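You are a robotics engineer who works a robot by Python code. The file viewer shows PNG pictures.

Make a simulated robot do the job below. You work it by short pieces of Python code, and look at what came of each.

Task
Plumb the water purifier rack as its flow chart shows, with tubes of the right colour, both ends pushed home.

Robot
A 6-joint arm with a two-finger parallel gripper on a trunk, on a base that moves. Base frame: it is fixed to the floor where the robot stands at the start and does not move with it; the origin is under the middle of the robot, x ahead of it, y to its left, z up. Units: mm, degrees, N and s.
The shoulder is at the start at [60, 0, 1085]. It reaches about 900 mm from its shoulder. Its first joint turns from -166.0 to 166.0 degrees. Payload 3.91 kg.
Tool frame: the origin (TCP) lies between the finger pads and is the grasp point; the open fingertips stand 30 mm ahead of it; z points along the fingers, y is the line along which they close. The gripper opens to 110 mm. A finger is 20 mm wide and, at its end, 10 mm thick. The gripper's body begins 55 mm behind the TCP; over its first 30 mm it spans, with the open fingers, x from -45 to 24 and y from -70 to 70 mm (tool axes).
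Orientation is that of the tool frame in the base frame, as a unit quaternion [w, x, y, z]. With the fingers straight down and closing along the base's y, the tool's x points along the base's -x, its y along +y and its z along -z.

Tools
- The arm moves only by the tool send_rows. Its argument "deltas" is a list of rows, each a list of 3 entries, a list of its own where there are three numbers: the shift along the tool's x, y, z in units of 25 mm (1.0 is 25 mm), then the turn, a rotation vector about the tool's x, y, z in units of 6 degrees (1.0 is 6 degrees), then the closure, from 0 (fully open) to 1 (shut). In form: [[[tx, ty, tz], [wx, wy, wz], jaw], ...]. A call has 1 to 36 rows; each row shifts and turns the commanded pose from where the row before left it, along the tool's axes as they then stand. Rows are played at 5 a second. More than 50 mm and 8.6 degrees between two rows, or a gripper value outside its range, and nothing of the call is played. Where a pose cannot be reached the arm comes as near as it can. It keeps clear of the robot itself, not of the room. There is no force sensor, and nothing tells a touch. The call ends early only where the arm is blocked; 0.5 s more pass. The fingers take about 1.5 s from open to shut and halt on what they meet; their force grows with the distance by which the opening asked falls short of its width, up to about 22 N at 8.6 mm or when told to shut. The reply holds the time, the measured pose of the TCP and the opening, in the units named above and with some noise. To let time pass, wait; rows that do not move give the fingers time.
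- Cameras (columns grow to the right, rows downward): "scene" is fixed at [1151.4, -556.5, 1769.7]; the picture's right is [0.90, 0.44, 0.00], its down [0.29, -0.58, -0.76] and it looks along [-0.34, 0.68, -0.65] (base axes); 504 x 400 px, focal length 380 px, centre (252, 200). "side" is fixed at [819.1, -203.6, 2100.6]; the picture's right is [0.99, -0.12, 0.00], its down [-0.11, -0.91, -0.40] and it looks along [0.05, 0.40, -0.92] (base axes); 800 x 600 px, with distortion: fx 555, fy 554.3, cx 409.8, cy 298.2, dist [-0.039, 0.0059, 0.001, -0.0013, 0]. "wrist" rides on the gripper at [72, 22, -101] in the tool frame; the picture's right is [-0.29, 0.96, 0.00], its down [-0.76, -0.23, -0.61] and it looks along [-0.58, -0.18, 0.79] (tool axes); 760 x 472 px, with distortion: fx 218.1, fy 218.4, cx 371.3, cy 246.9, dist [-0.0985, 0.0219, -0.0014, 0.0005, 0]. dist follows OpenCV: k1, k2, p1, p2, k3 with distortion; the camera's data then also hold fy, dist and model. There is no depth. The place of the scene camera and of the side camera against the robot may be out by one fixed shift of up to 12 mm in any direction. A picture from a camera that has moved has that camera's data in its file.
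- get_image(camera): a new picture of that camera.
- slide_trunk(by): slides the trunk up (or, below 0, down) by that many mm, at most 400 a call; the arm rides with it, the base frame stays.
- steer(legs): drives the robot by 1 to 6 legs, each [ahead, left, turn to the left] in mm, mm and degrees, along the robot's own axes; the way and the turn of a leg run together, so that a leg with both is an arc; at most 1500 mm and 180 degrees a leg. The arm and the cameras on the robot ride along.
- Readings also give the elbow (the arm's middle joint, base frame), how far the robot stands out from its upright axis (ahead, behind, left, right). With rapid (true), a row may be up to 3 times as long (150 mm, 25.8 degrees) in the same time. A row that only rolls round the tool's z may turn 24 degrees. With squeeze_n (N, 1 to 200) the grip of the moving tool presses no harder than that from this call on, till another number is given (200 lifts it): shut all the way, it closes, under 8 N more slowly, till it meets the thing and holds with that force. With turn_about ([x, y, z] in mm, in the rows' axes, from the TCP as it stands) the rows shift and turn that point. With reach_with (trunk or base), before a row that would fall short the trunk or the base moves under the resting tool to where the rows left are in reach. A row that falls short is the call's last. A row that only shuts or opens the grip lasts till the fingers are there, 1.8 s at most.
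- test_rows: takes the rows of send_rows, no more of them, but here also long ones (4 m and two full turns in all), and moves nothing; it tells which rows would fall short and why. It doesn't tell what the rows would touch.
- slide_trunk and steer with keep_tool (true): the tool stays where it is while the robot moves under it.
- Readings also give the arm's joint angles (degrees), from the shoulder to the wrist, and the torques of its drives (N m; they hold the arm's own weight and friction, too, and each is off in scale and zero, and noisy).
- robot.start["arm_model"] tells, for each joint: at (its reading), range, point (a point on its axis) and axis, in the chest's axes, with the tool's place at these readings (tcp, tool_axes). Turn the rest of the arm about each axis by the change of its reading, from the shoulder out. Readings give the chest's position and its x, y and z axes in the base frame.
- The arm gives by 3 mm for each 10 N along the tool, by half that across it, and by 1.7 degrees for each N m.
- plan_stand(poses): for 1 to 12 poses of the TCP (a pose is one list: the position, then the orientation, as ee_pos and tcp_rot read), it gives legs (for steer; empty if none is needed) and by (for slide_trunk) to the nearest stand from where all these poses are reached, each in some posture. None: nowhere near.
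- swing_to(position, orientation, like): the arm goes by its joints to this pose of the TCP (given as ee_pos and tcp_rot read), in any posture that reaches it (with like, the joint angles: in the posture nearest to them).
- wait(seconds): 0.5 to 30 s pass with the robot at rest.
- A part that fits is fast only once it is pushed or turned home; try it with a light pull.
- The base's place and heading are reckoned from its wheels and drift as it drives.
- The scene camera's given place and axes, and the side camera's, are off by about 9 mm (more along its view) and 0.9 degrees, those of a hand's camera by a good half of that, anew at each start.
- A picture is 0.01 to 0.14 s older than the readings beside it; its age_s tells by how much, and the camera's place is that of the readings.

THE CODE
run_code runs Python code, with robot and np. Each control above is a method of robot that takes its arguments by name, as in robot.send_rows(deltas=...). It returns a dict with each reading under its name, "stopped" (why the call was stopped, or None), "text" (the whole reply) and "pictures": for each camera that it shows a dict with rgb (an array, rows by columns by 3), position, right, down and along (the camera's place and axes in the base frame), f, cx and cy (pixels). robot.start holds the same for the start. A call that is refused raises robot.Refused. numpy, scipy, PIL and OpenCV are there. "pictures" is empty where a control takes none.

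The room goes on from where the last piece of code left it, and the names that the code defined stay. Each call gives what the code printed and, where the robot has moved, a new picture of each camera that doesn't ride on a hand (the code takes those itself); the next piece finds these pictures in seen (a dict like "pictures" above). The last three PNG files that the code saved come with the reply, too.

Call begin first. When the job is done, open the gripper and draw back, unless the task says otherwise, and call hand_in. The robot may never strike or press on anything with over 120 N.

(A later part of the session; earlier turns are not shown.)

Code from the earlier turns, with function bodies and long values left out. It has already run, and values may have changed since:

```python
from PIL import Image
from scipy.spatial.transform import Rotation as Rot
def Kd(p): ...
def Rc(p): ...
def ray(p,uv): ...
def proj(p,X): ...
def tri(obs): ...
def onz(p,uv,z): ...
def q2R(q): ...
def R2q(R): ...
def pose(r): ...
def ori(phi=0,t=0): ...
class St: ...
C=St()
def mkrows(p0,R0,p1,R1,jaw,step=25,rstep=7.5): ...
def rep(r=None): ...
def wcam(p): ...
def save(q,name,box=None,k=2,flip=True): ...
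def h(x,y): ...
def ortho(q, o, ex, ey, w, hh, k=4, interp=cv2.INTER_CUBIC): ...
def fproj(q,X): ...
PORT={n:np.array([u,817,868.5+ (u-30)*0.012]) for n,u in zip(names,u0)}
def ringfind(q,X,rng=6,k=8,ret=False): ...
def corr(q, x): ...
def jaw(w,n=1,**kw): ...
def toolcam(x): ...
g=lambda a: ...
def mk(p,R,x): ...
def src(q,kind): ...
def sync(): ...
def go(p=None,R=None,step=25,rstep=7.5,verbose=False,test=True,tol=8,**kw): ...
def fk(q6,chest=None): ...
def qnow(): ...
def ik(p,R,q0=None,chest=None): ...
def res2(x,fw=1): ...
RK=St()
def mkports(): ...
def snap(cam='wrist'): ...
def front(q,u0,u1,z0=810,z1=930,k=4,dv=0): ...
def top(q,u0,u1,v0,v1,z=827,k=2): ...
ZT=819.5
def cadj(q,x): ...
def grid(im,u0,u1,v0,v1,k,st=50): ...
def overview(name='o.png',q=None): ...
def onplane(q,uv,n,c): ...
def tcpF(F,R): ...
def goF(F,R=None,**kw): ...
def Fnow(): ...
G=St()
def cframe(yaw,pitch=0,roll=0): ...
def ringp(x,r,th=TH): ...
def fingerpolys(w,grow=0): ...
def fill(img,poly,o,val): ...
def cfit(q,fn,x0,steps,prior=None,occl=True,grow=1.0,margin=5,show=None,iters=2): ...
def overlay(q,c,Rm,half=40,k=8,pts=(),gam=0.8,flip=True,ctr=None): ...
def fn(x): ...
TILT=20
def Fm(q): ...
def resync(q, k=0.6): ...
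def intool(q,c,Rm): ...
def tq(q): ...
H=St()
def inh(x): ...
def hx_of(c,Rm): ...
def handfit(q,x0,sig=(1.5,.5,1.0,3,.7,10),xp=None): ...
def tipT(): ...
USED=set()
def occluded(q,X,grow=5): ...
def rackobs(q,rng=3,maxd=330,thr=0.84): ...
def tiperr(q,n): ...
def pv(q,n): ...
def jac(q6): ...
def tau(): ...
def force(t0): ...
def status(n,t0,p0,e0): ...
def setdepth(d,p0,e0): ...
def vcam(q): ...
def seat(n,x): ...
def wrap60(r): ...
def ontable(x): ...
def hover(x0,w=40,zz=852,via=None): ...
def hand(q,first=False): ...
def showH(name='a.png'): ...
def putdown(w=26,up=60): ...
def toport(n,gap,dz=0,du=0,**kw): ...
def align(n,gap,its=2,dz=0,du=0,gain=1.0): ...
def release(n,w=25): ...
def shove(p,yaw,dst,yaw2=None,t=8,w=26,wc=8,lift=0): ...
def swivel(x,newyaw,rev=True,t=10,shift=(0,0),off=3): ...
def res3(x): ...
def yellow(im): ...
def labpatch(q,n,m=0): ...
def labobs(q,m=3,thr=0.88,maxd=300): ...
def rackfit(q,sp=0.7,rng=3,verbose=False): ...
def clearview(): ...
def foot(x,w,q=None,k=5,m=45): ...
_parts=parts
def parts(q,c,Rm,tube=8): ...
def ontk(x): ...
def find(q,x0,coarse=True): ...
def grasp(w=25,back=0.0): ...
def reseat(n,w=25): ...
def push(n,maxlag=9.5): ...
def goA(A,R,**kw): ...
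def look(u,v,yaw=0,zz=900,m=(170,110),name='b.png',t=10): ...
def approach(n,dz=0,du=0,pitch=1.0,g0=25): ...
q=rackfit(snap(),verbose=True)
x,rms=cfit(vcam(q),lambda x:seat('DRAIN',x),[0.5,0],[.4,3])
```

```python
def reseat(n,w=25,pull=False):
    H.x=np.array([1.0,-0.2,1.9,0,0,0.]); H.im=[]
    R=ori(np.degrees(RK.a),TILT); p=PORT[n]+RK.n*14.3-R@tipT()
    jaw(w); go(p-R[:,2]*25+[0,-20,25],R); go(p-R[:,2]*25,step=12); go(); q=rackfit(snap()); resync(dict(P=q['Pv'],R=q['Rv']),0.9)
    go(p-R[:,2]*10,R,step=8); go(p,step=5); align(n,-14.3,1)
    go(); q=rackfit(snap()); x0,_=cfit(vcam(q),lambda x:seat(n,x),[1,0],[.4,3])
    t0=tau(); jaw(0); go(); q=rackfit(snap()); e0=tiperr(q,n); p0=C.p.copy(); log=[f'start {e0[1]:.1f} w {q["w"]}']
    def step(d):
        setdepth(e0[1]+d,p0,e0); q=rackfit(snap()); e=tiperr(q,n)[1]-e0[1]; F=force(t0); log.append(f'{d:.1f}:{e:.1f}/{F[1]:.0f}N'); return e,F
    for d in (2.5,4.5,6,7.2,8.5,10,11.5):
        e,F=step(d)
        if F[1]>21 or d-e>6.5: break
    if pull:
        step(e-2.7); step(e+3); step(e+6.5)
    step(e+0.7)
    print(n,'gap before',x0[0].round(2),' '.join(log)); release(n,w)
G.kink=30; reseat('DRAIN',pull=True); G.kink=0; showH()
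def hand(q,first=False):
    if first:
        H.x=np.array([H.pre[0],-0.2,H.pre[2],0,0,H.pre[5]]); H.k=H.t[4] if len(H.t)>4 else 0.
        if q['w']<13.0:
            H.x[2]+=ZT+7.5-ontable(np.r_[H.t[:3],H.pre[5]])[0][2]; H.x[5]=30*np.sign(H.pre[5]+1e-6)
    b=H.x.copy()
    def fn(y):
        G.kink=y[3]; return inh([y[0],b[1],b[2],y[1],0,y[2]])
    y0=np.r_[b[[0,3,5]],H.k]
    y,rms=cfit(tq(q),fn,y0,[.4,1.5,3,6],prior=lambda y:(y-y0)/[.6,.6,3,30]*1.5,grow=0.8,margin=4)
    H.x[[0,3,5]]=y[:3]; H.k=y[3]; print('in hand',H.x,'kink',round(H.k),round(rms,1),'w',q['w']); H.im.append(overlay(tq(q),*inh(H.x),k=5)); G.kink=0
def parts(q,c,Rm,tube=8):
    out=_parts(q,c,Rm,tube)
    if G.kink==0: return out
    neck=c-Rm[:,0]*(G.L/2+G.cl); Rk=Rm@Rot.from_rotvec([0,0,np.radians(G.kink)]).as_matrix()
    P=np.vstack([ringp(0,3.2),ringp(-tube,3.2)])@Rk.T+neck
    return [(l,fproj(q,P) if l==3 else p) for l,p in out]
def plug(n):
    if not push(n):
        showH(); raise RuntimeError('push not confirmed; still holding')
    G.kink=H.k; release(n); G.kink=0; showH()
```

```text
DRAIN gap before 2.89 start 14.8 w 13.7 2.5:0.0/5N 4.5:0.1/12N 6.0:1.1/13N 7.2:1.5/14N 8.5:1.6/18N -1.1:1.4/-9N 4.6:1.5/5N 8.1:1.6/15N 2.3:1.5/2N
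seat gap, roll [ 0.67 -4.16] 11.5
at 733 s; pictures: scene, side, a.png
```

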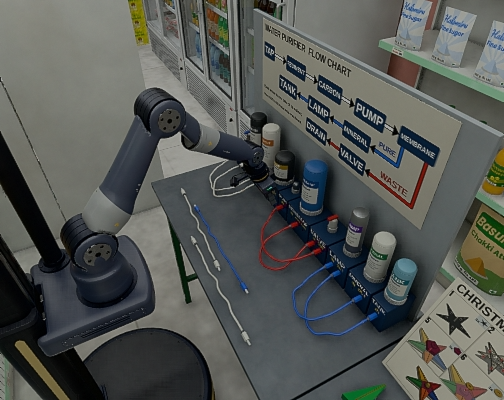

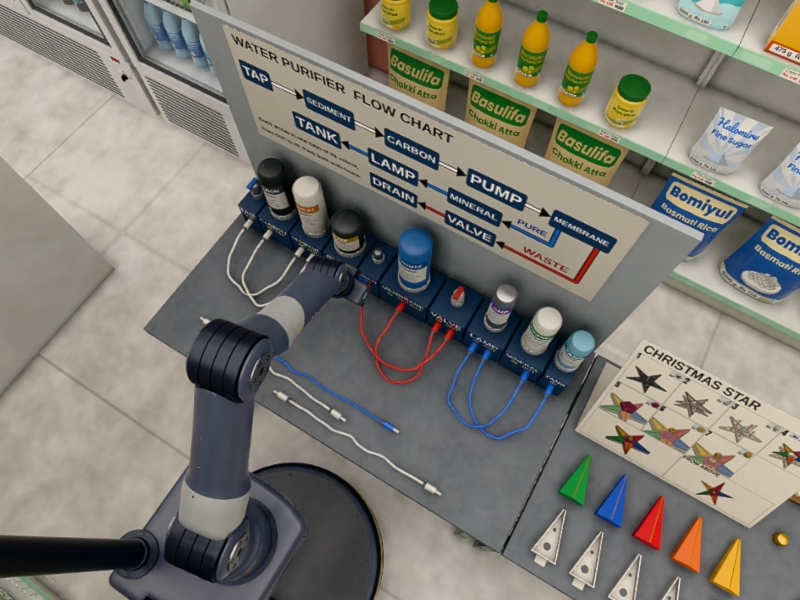

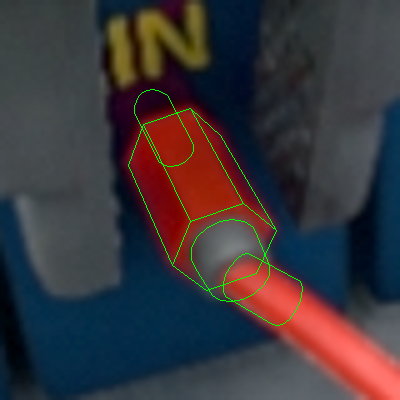

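```python
goF([480,660,930],ori(-50,10)); goF([607,560,900],ori(-90,TILT)); hover([606,549,-90]); grasp(25)
goF([600,595,850],ori(-88,TILT),step=12); goF([720,615,890],ori(-75,TILT),step=12); goF([775,740,905],ori(-30,TILT),step=12,rstep=5)
approach('MIN_I',g0=20); plug('MIN_I'); goF([860,720,940],ori(-20,15)); overview()
```

```text
hover fit [604.52 548.57 -89.85  -1.97   2.39] 14.8 q [  8.9  41.4 108.1 -37.5  33.6 114.1]
low fit [605.87 549.41 -89.53  -1.66   0.48] 16.5 F [605.35 549.99 824.49] pre [ 0.52 -0.57  1.75  0.    0.   -1.66]
width 13.6
in hand [-0.95 -0.2   1.75  0.02  0.   -0.95] kink 1 13.9 w 13.6
in hand [-1.5  -0.2   1.75  1.66  0.   -0.39] kink -7 11.4 w 13.6
rackfit 5 [ 0.25 -1.03 -0.31] res px 0.09
ready MIN_I [-0.11 -3.8  -0.04]
0:0.6/0N 3:2.2/1N 5:3.8/4N 7:6.0/4N 10:7.9/5N 13:9.4/10N 15:10.1/15N 17:12.8/12N 18:14.5/13N 20:14.5/17N 22:14.6/19N | side [0.29 0.36] F [ 2. 19. -4.]
in hand [-1.41 -0.2   1.75  1.94  0.    0.63] kink -9 9.9 w 13.6
home slip [0.09 0.94]
pull/push 12:14.5/-6N 18:14.4/9N 21:14.5/18N 15:14.5/3N
seat gap, roll [ 0.91 -3.07] 9.8
at 778 s; pictures: scene, side, a.png, o.png
```

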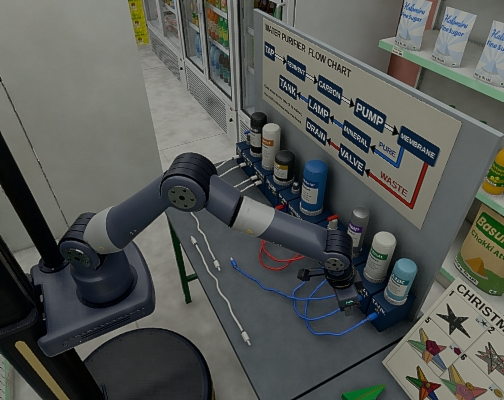

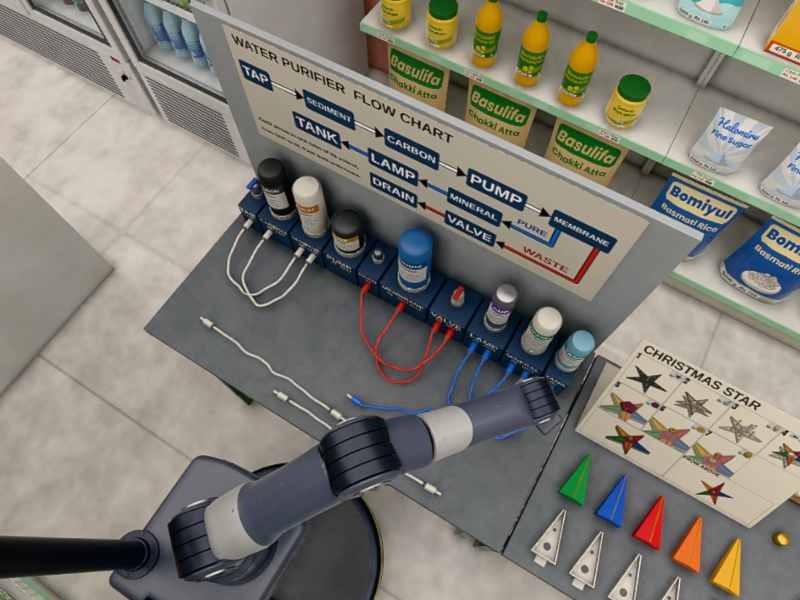

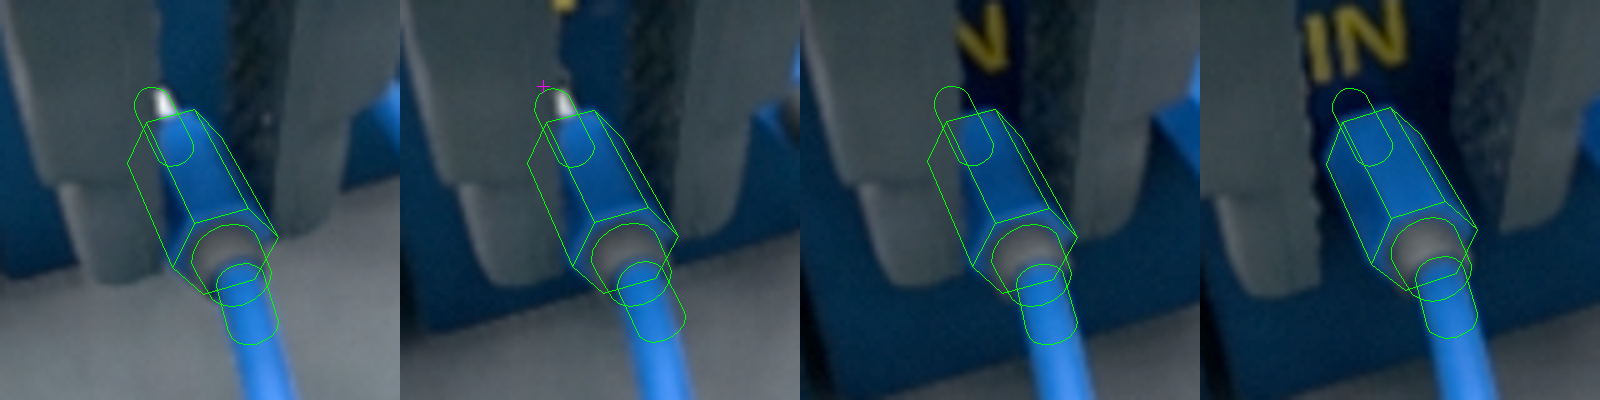

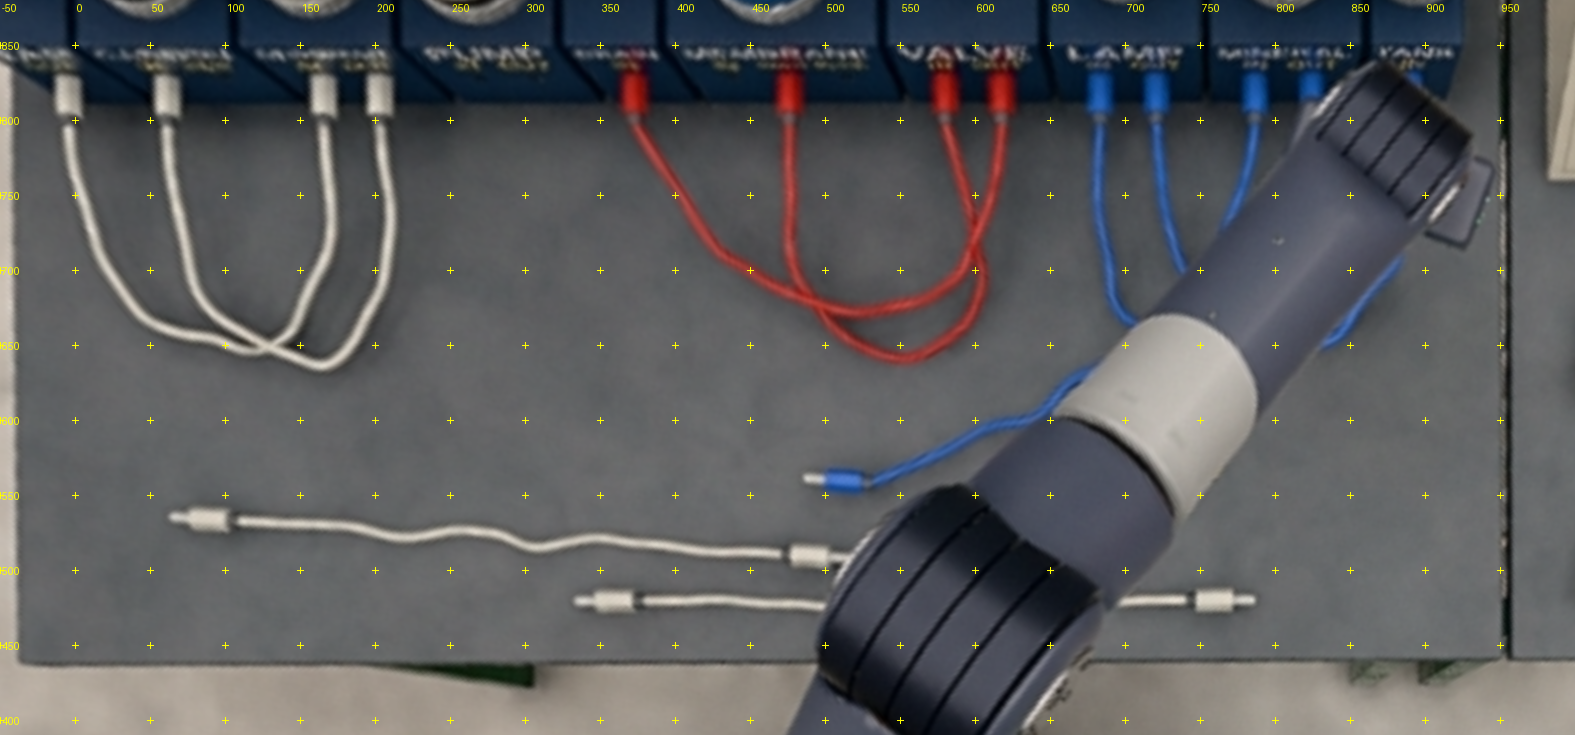

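```python
goF([680,660,930],ori(50,15)); hover([511,560,86,0,28]); grasp(25)
goF([510,600,885],ori(75,TILT),step=12,rstep=5); goF([515,680,910],ori(50,TILT),step=12,rstep=5); goF([521,755,905],ori(15,TILT),step=12,rstep=5)
approach('MEM_P',g0=18); plug('MEM_P'); goF([400,720,940],ori(20,15)); overview()
```

```text
hover fit [510.06 560.48  86.11  -0.85  35.7 ] 13.0 q [  18.4   42.8  104.5   30.2   41.6 -127.5]
low fit [511.61 560.46  86.31  -2.39  30.2 ] 14.4 F [511.42 560.63 823.51] pre [-0.2   0.14  2.27  0.    0.   -2.39]
width 13.6
in hand [-0.17 -0.2   2.27 -0.19  0.   -1.71] kink 29 11.0 w 13.6
in hand [ 0.31 -0.2   2.27  1.59  0.   -3.56] kink 45 13.1 w 13.6
rackfit 11 [ 0.9  -0.76  0.06] res px 0.2
ready MEM_P [ 0.18 -4.13 -0.07]
0:1.3/-0N 3:3.2/0N 5:4.5/3N 7:5.7/5N 10:8.8/4N 13:10.1/10N 15:10.9/13N 17:11.7/17N 18:15.0/13N 20:15.7/13N 22:15.7/17N 23:15.7/21N | side [ 0.4  -0.18] F [-1. 21. -3.]
in hand [ 0.49 -0.2   2.27  1.55  0.   -1.82] kink 40 12.4 w 13.6
home slip [0.18 0.55]
pull/push 13:15.6/-4N 19:15.6/10N 22:15.7/19N 16:15.7/4N
seat gap, roll [ 0.35 -1.13] 10.0
at 821 s; pictures: scene, side, a.png, o.png
```

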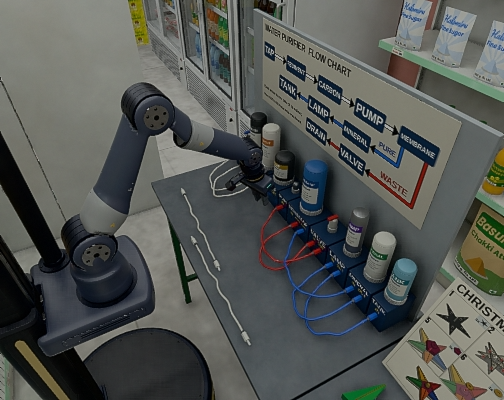

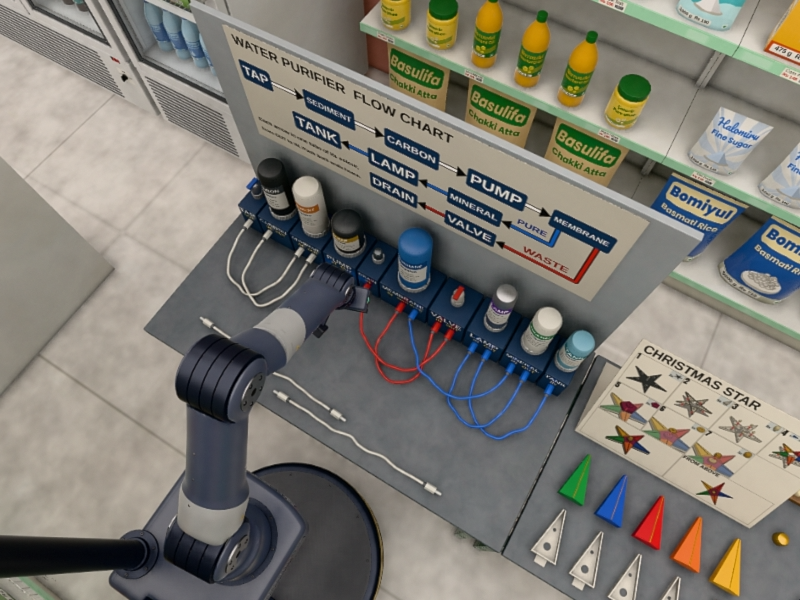

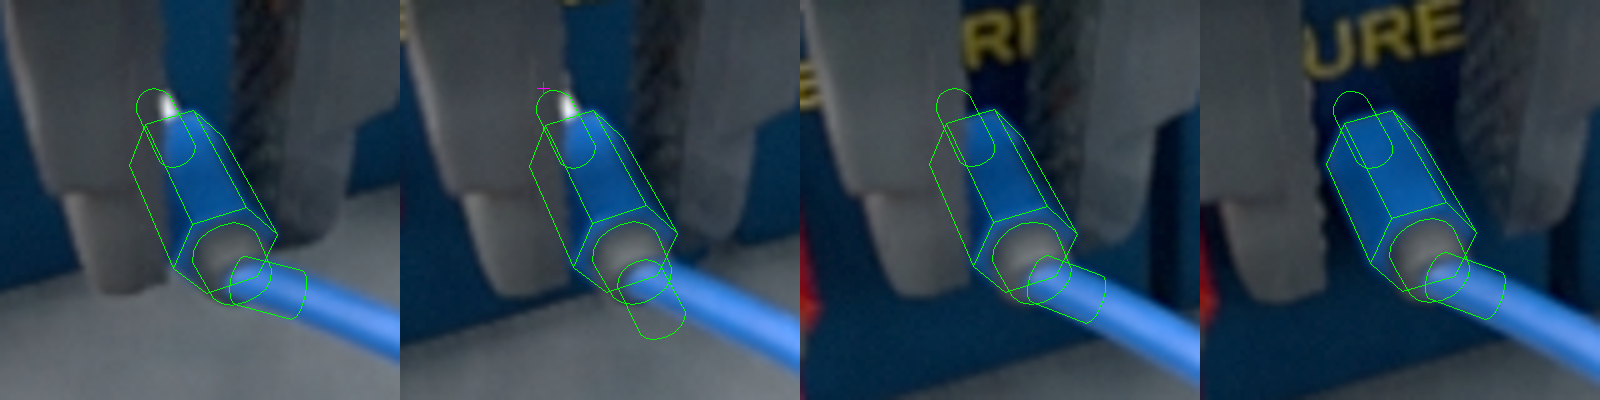

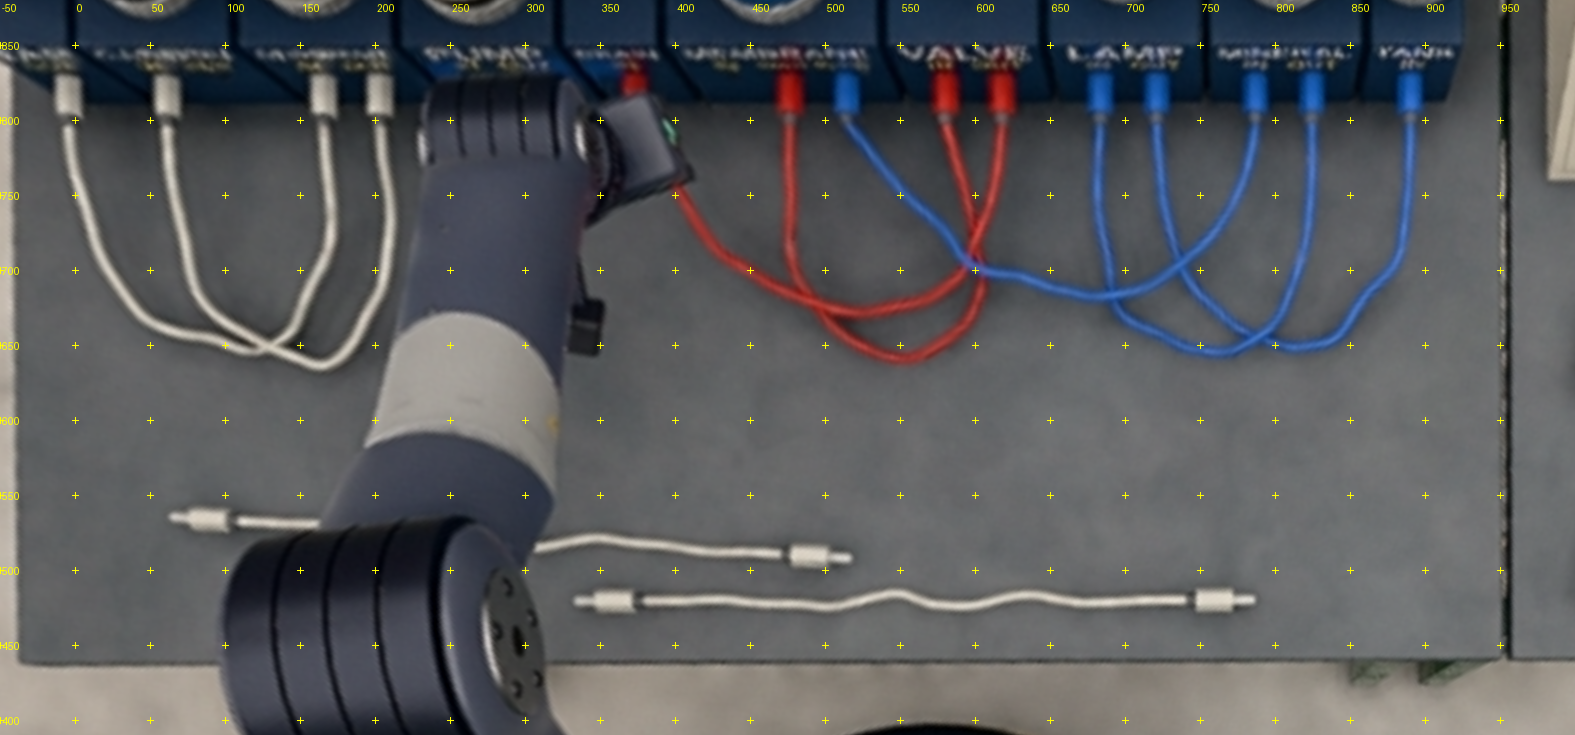

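```python
goF([250,620,930],ori(70,10)); goF([90,540,900],ori(87,TILT)); hover([90,534,87]); grasp(25)
goF([80,600,890],ori(80,TILT),step=12,rstep=5); goF([40,690,910],ori(65,TILT),step=12,rstep=5); goF([120,750,905],ori(25,TILT),step=12,rstep=5)
approach('CARB_O',g0=18); showH(); save(H.qr,'b.png',k=1.5); overview()
```

```text
hover fit [ 93.14 533.63  86.57  -1.29   1.8 ] 14.3 q [-41.   49.5  88.7  28.5  30.3 -68. ]
low fit [ 94.86 534.17  86.5   -1.8    1.47] 17.1 F [ 93.98 534.57 823.05] pre [-0.92  0.36  2.48  0.    0.   -1.8 ]
width 13.6
in hand [-0.01 -0.2   2.48  1.66  0.    0.33] kink -3 14.7 w 13.6
in hand [ 0.21 -0.2   2.48  2.05  0.    1.63] kink 2 15.0 w 13.6
rackfit 7 [0.32 0.28 0.81] res px 0.09
ready CARB_O [-0.24 -3.73  0.47]
at 847 s; pictures: scene, side, a.png, b.png, o.png
```

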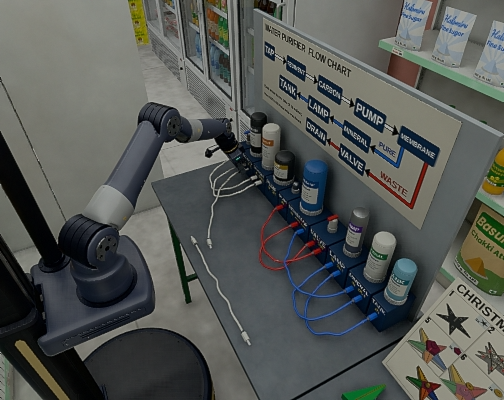

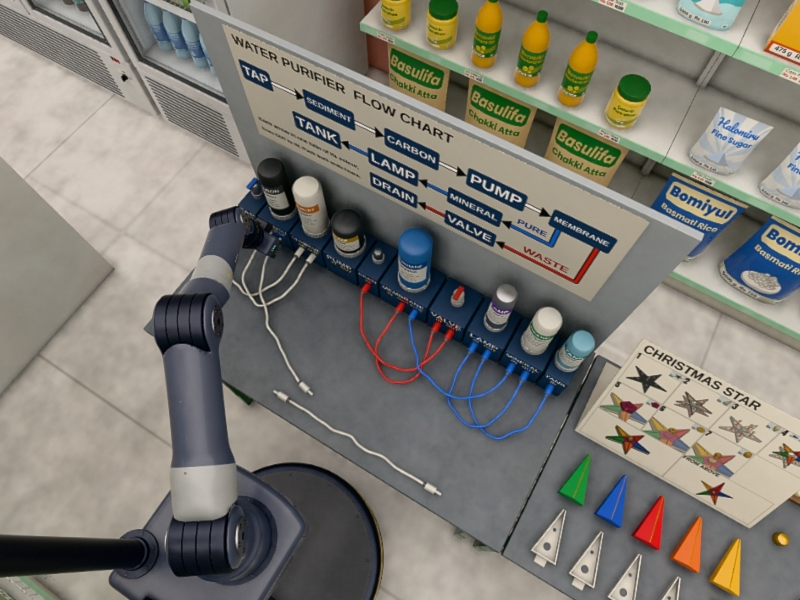

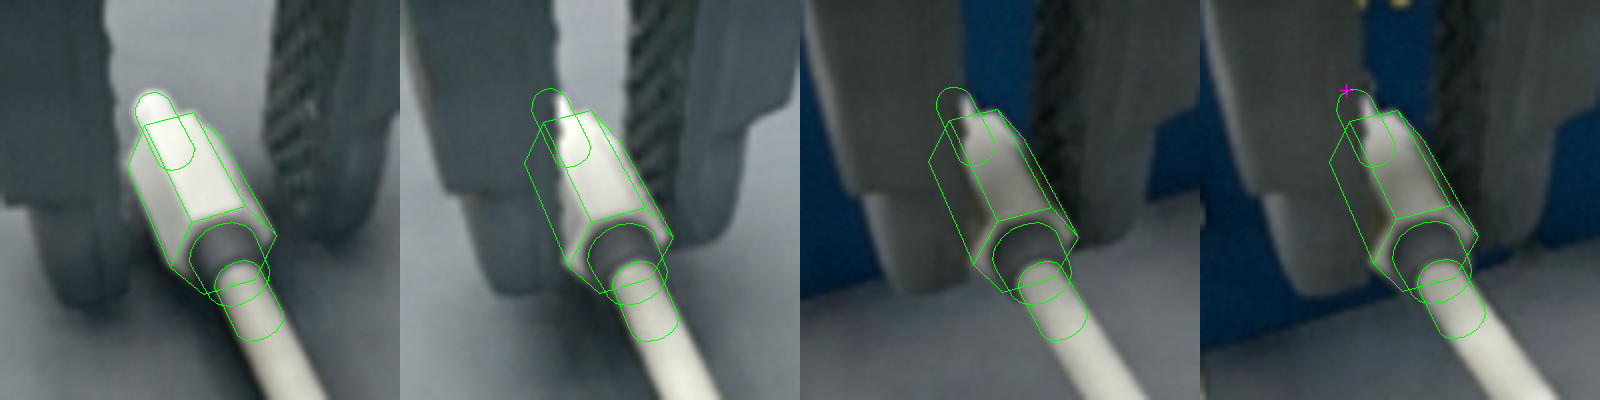

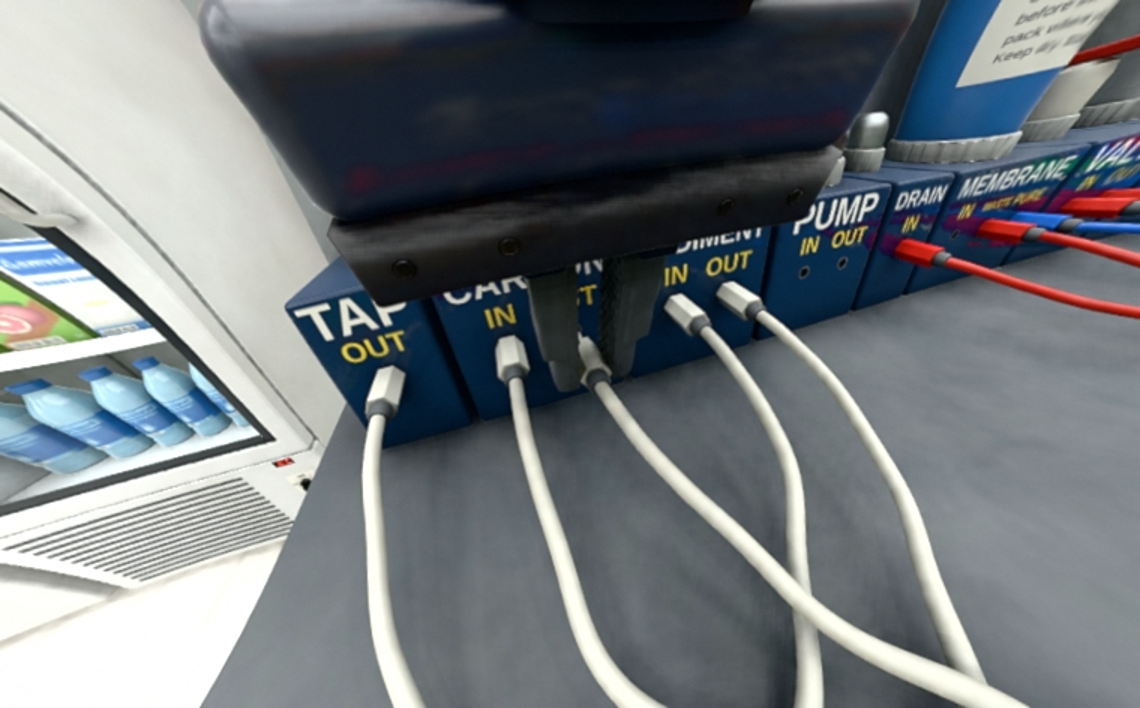

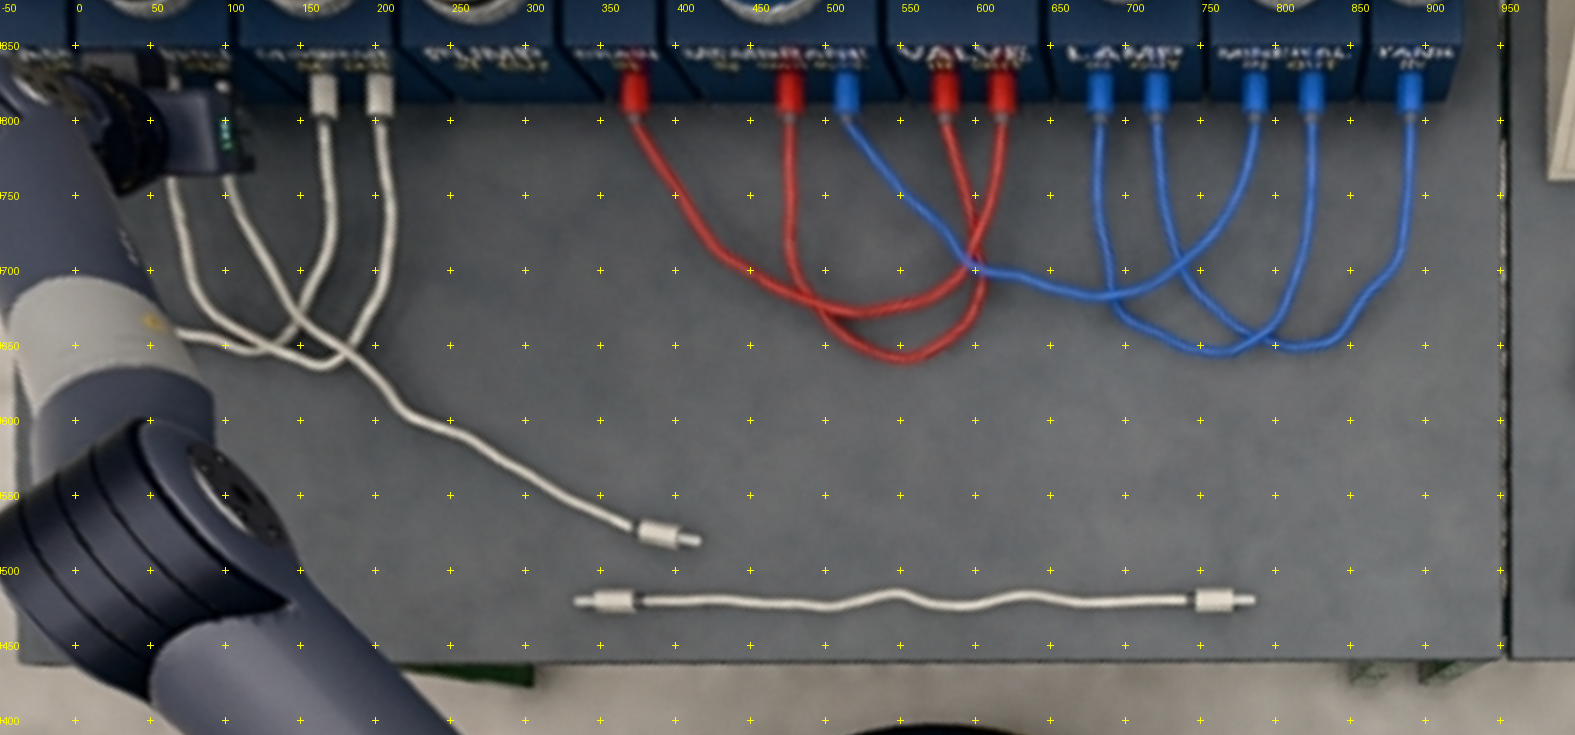

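```python
plug('CARB_O'); showH('b.png')
goF([220,680,930],ori(-30,10)); goF([380,560,910],ori(-95,15)); overview()
```

```text
0:0.1/-0N 3:2.0/1N 5:3.8/3N 7:5.3/6N 10:8.2/4N 13:9.7/10N 15:10.5/12N 17:11.1/17N 18:14.5/12N 20:15.1/15N 22:15.1/19N 23:15.1/23N | side [0.17 0.53] F [-7. 23. -4.]
in hand [ 0.48 -0.2   2.48  3.15  0.    1.61] kink 4 16.1 w 13.6
home slip [0.27 2.15]
pull/push 13:15.0/-2N 18:15.0/9N 22:15.1/18N 16:15.0/5N
seat gap, roll [ 0.25 -0.71] 14.6
at 868 s; pictures: scene, side, a.png, b.png, o.png
```

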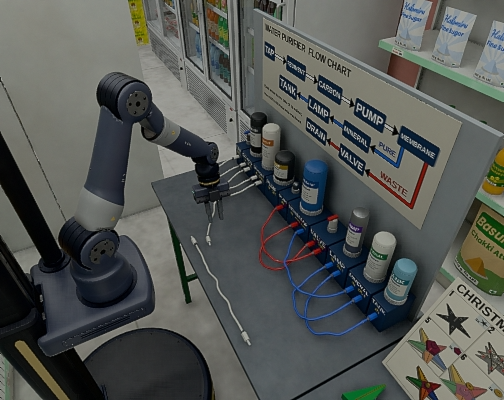

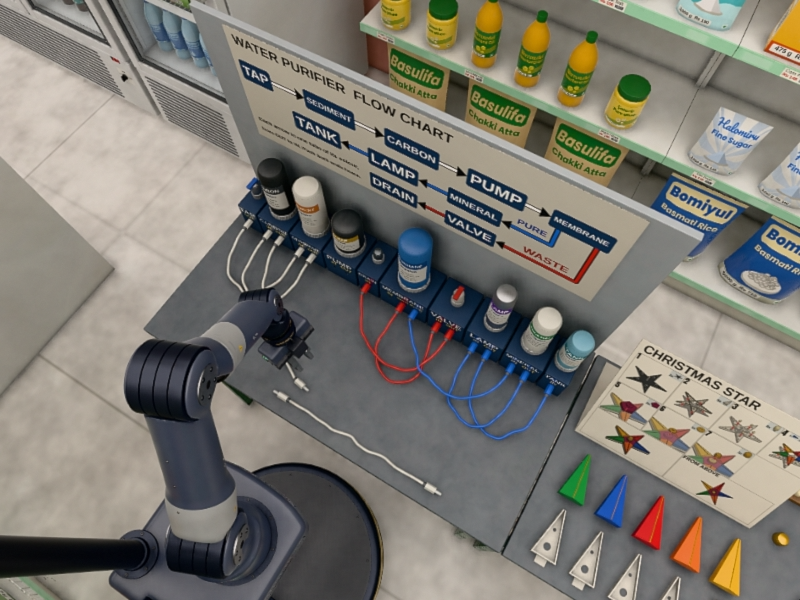

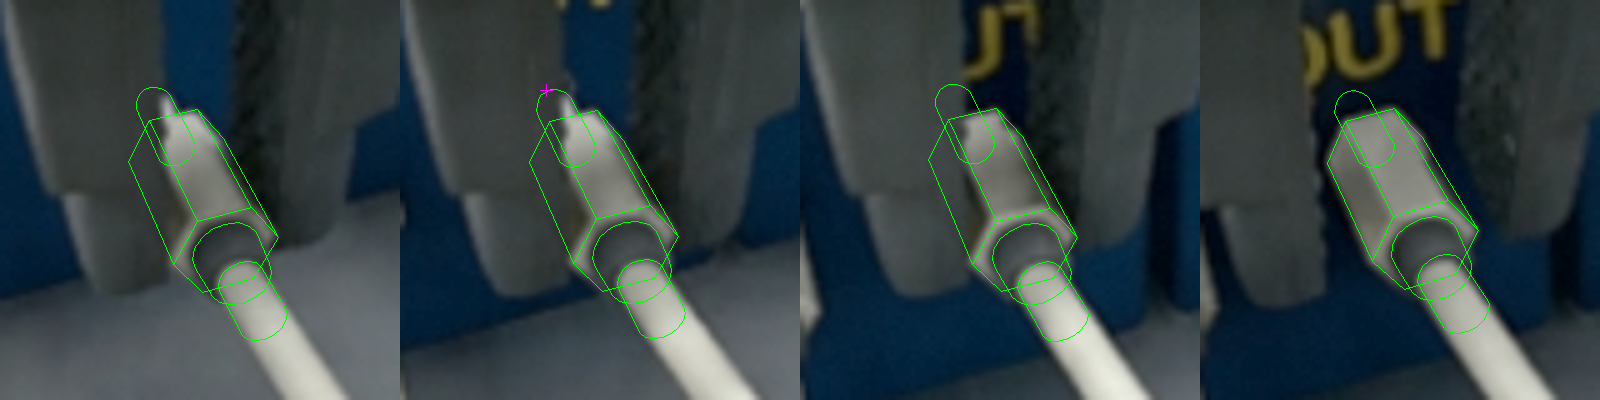

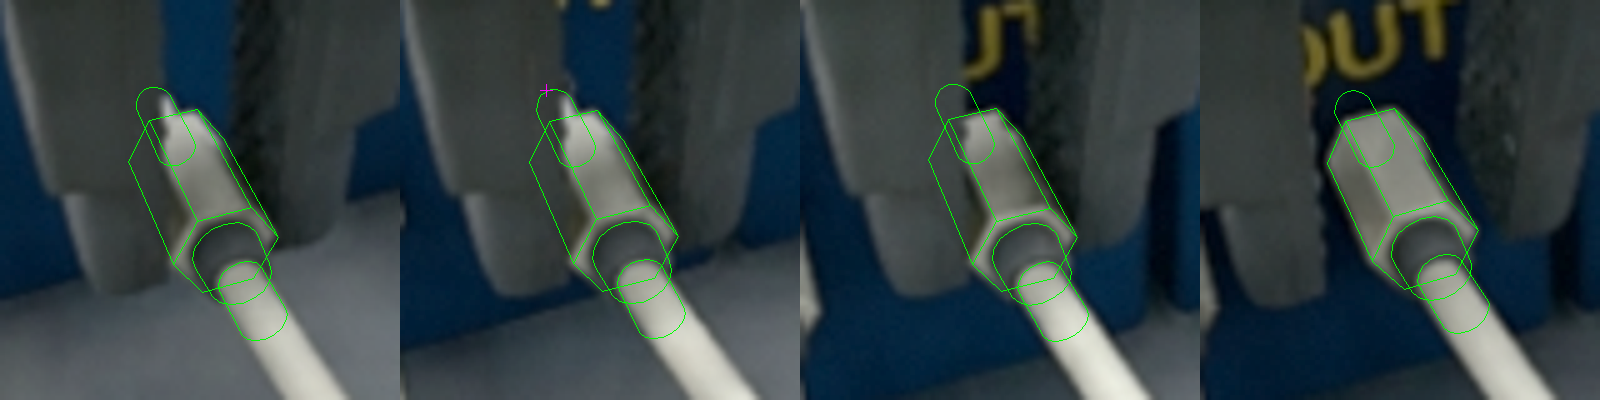

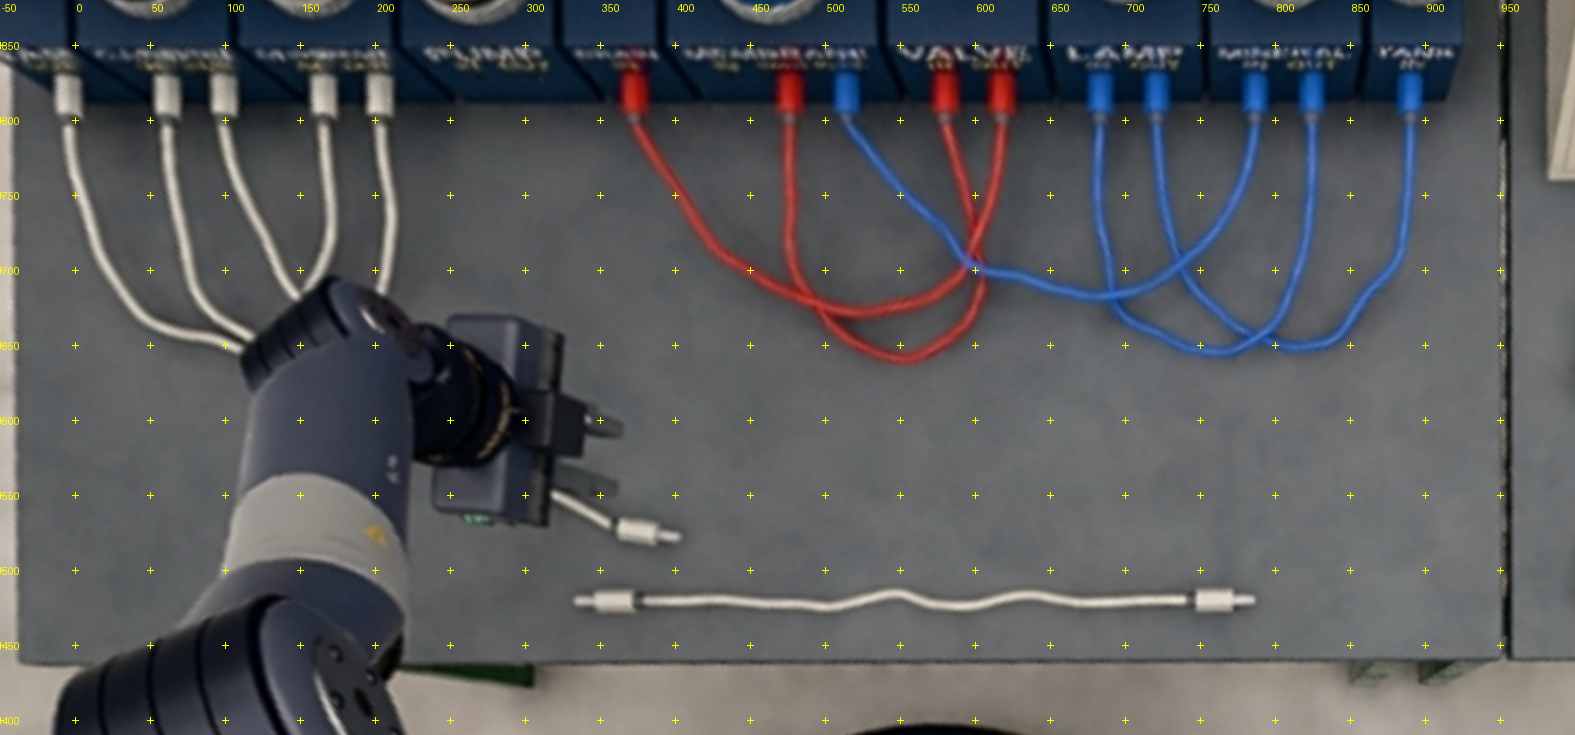

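```python
hover([376,525,-97,0,-22]); grasp(25)
goF([365,590,870],ori(-70,TILT),step=12,rstep=5); goF([330,680,890],ori(-40,TILT),step=12,rstep=5); goF([292,750,895],ori(-10,TILT),step=12,rstep=5)
approach('PUMP_I',g0=20); plug('PUMP_I'); goF([200,720,940],ori(20,15)); overview()
```

```text
hover fit [ 373.81  526.99 -100.5    -1.21  -21.8 ] 16.1 q [-26.4  43.4 103.1 -22.4  47.5 141.8]
low fit [ 375.25  525.63 -100.68   -1.15  -20.36] 21.8 F [373.7  527.05 825.07] pre [ 1.78 -1.11  1.45  0.    0.   -1.15]
width 13.8
in hand [ 1.79 -0.2   1.45  2.43  0.   -0.98] kink -25 19.4 w 13.8
in hand [ 1.19 -0.2   1.45  3.37  0.   -1.12] kink -13 22.6 w 13.8
rackfit 8 [0.33 0.1  0.1 ] res px 0.11
ready PUMP_I [ 0.52 -3.94 -0.34]
0:0.7/-0N 3:1.7/2N 5:3.8/2N 7:4.9/4N 10:8.4/5N 13:9.3/9N 15:10.0/12N 17:10.8/16N 18:14.0/12N 20:14.7/14N 22:14.8/17N | side [0.22 0.29] F [-2. 17. -3.]
in hand [ 1.29 -0.2   1.45  4.75  0.    3.56] kink -8 17.8 w 13.8
home slip [0.1  3.75]
pull/push 12:14.7/-9N 18:14.7/7N 21:14.8/15N 15:14.8/2N
seat gap, roll [ 0.57 -2.38] 19.8
at 907 s; pictures: scene, side, a.png, o.png
```

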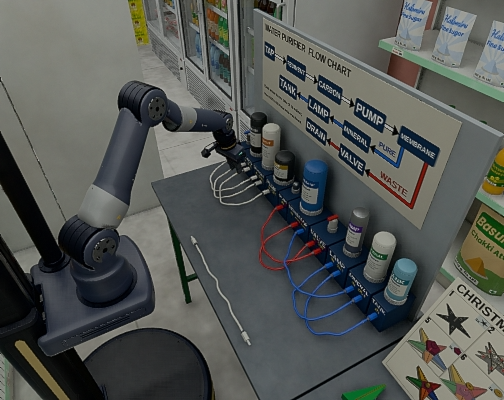

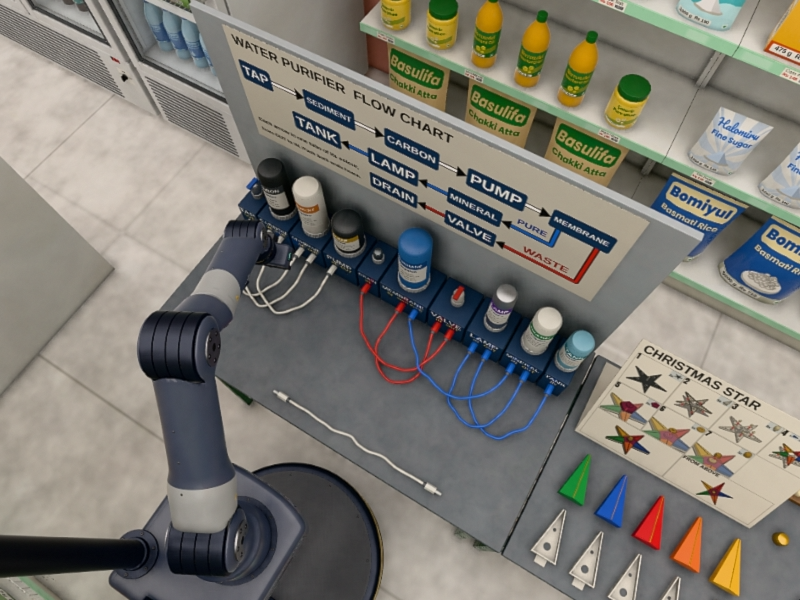

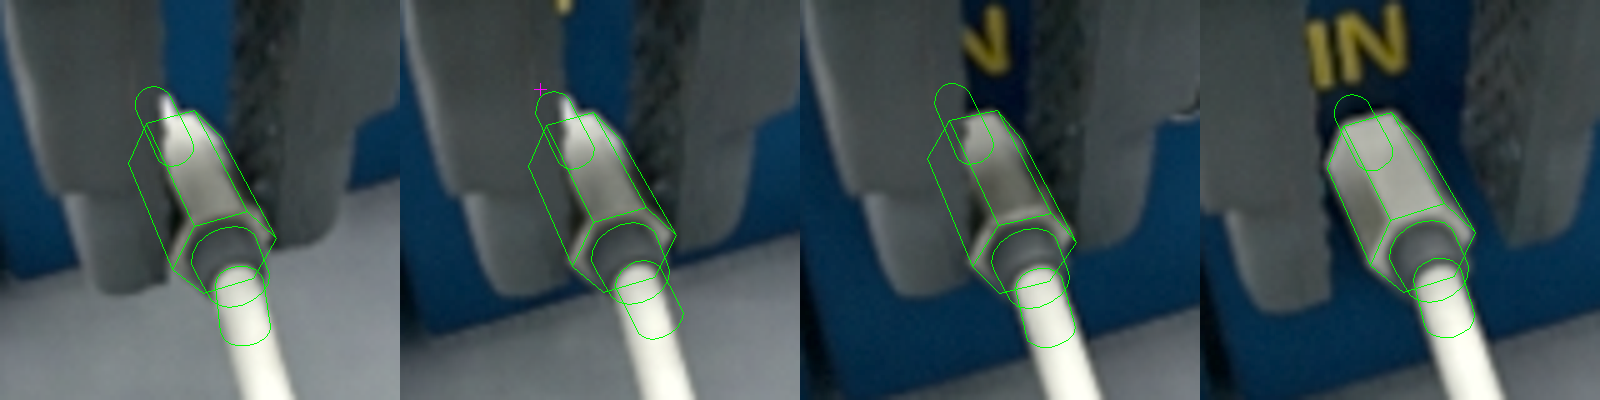

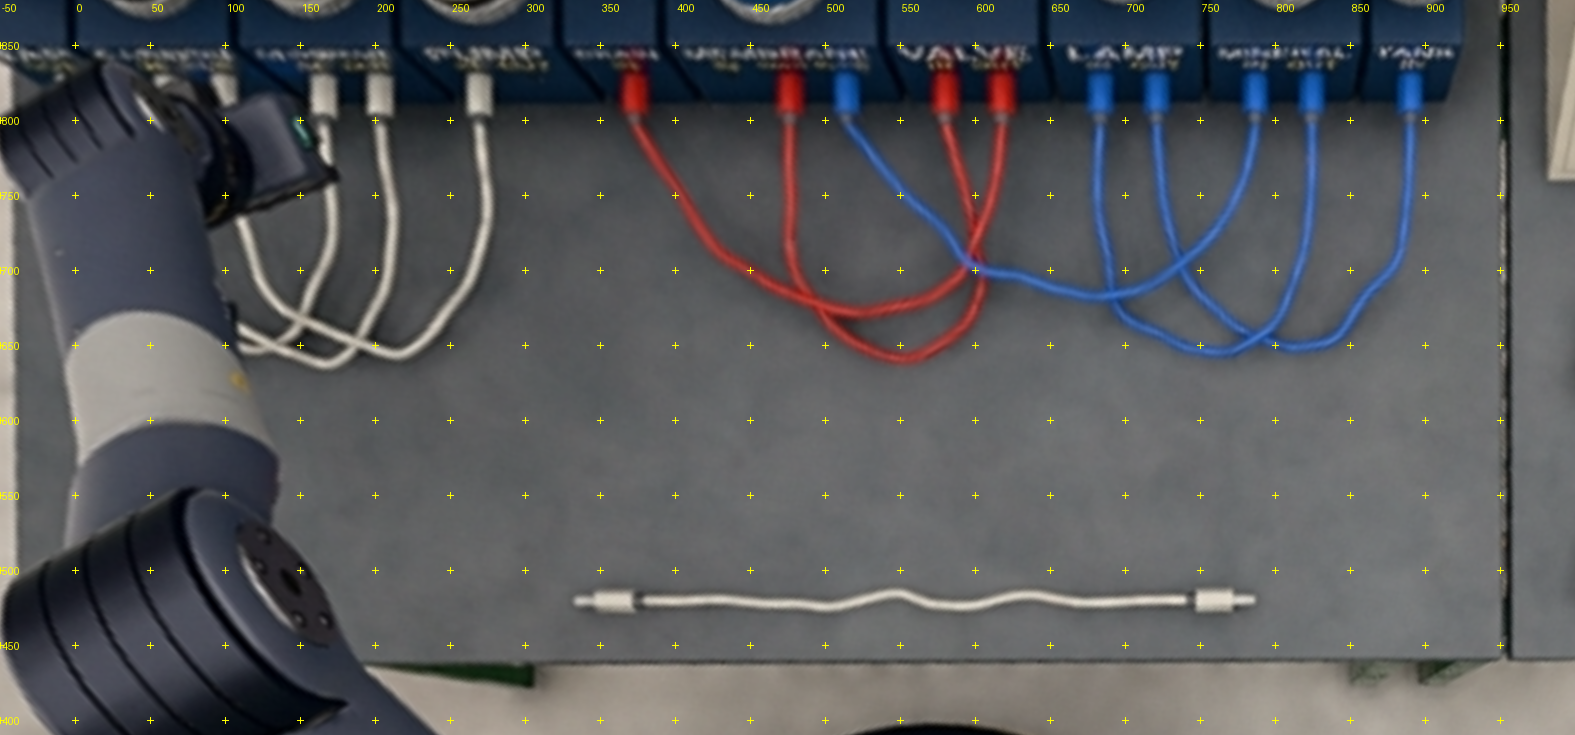

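```python
for F in ([360,480,824],[360,480,860],[330,570,860],[260,620,890]): print(ik(tcpF(F,ori(90,TILT)),ori(90,TILT),qnow()))
goF([330,600,920],ori(85,10)); goF([360,490,890],ori(90,15)); hover([360,480,90]); grasp(25)
goF([335,560,860],ori(90,TILT),step=12,rstep=5); goF([250,620,890],ori(80,TILT),step=12,rstep=5); goF([260,700,905],ori(60,TILT),step=12,rstep=5); goF([320,750,900],ori(25,TILT),step=12,rstep=5)
approach('PUMP_O',g0=18); plug('PUMP_O'); goF([250,720,940],ori(20,15)); overview()
```

```text
(array([  -6.1 ,   42.34,  120.64,   55.53,   24.36, -135.34]), np.float64(2.92027826848495e-13))
(array([  -6.09,   35.14,  121.15,   45.17,   28.65, -123.79]), np.float64(1.7546891293527473e-13))
(array([  -8.84,   42.15,  103.64,   35.18,   35.86, -109.17]), np.float64(1.50915184843298e-13))
(array([-16.51,  44.21,  90.17,  28.62,  42.98, -93.08]), np.float64(4.281308109351741e-13))
hover fit [360.42 480.24  90.33  -0.01   0.32] 13.1 q [  -5.9   36.5  121.2   46.9   27.7 -125.9]
low fit [360.16 481.05  90.13  -1.67   0.18] 16.8 F [361.29 481.03 824.49] pre [ 1.13 -0.02  1.76  0.    0.   -1.67]
width 13.8
in hand [ 1.32 -0.2   1.76  1.69  0.    0.51] kink -3 14.7 w 13.8
in hand [ 1.56 -0.2   1.76  3.27  0.    5.1 ] kink -1 20.9 w 13.8
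rackfit 9 [ 0.76 -0.12 -0.42] res px 0.1
ready PUMP_O [ 0.25 -3.74 -0.26]
0:0.3/-0N 3:1.7/1N 4:3.7/2N 7:5.4/6N 10:8.2/5N 13:9.7/10N 15:10.6/14N 17:12.6/14N 18:14.0/13N 20:15.1/15N 21:15.1/18N 23:15.1/25N | side [0.27 0.36] F [-3. 25. -5.]
in hand [ 1.4  -0.2   1.76  3.49  0.    1.18] kink 3 15.7 w 13.8
home slip [-0.16  2.49]
pull/push 13:15.0/-5N 18:15.0/8N 22:15.0/17N 16:15.0/3N
seat gap, roll [ 0.6  -0.01] 16.0
at 952 s; pictures: scene, side, a.png, o.png
```

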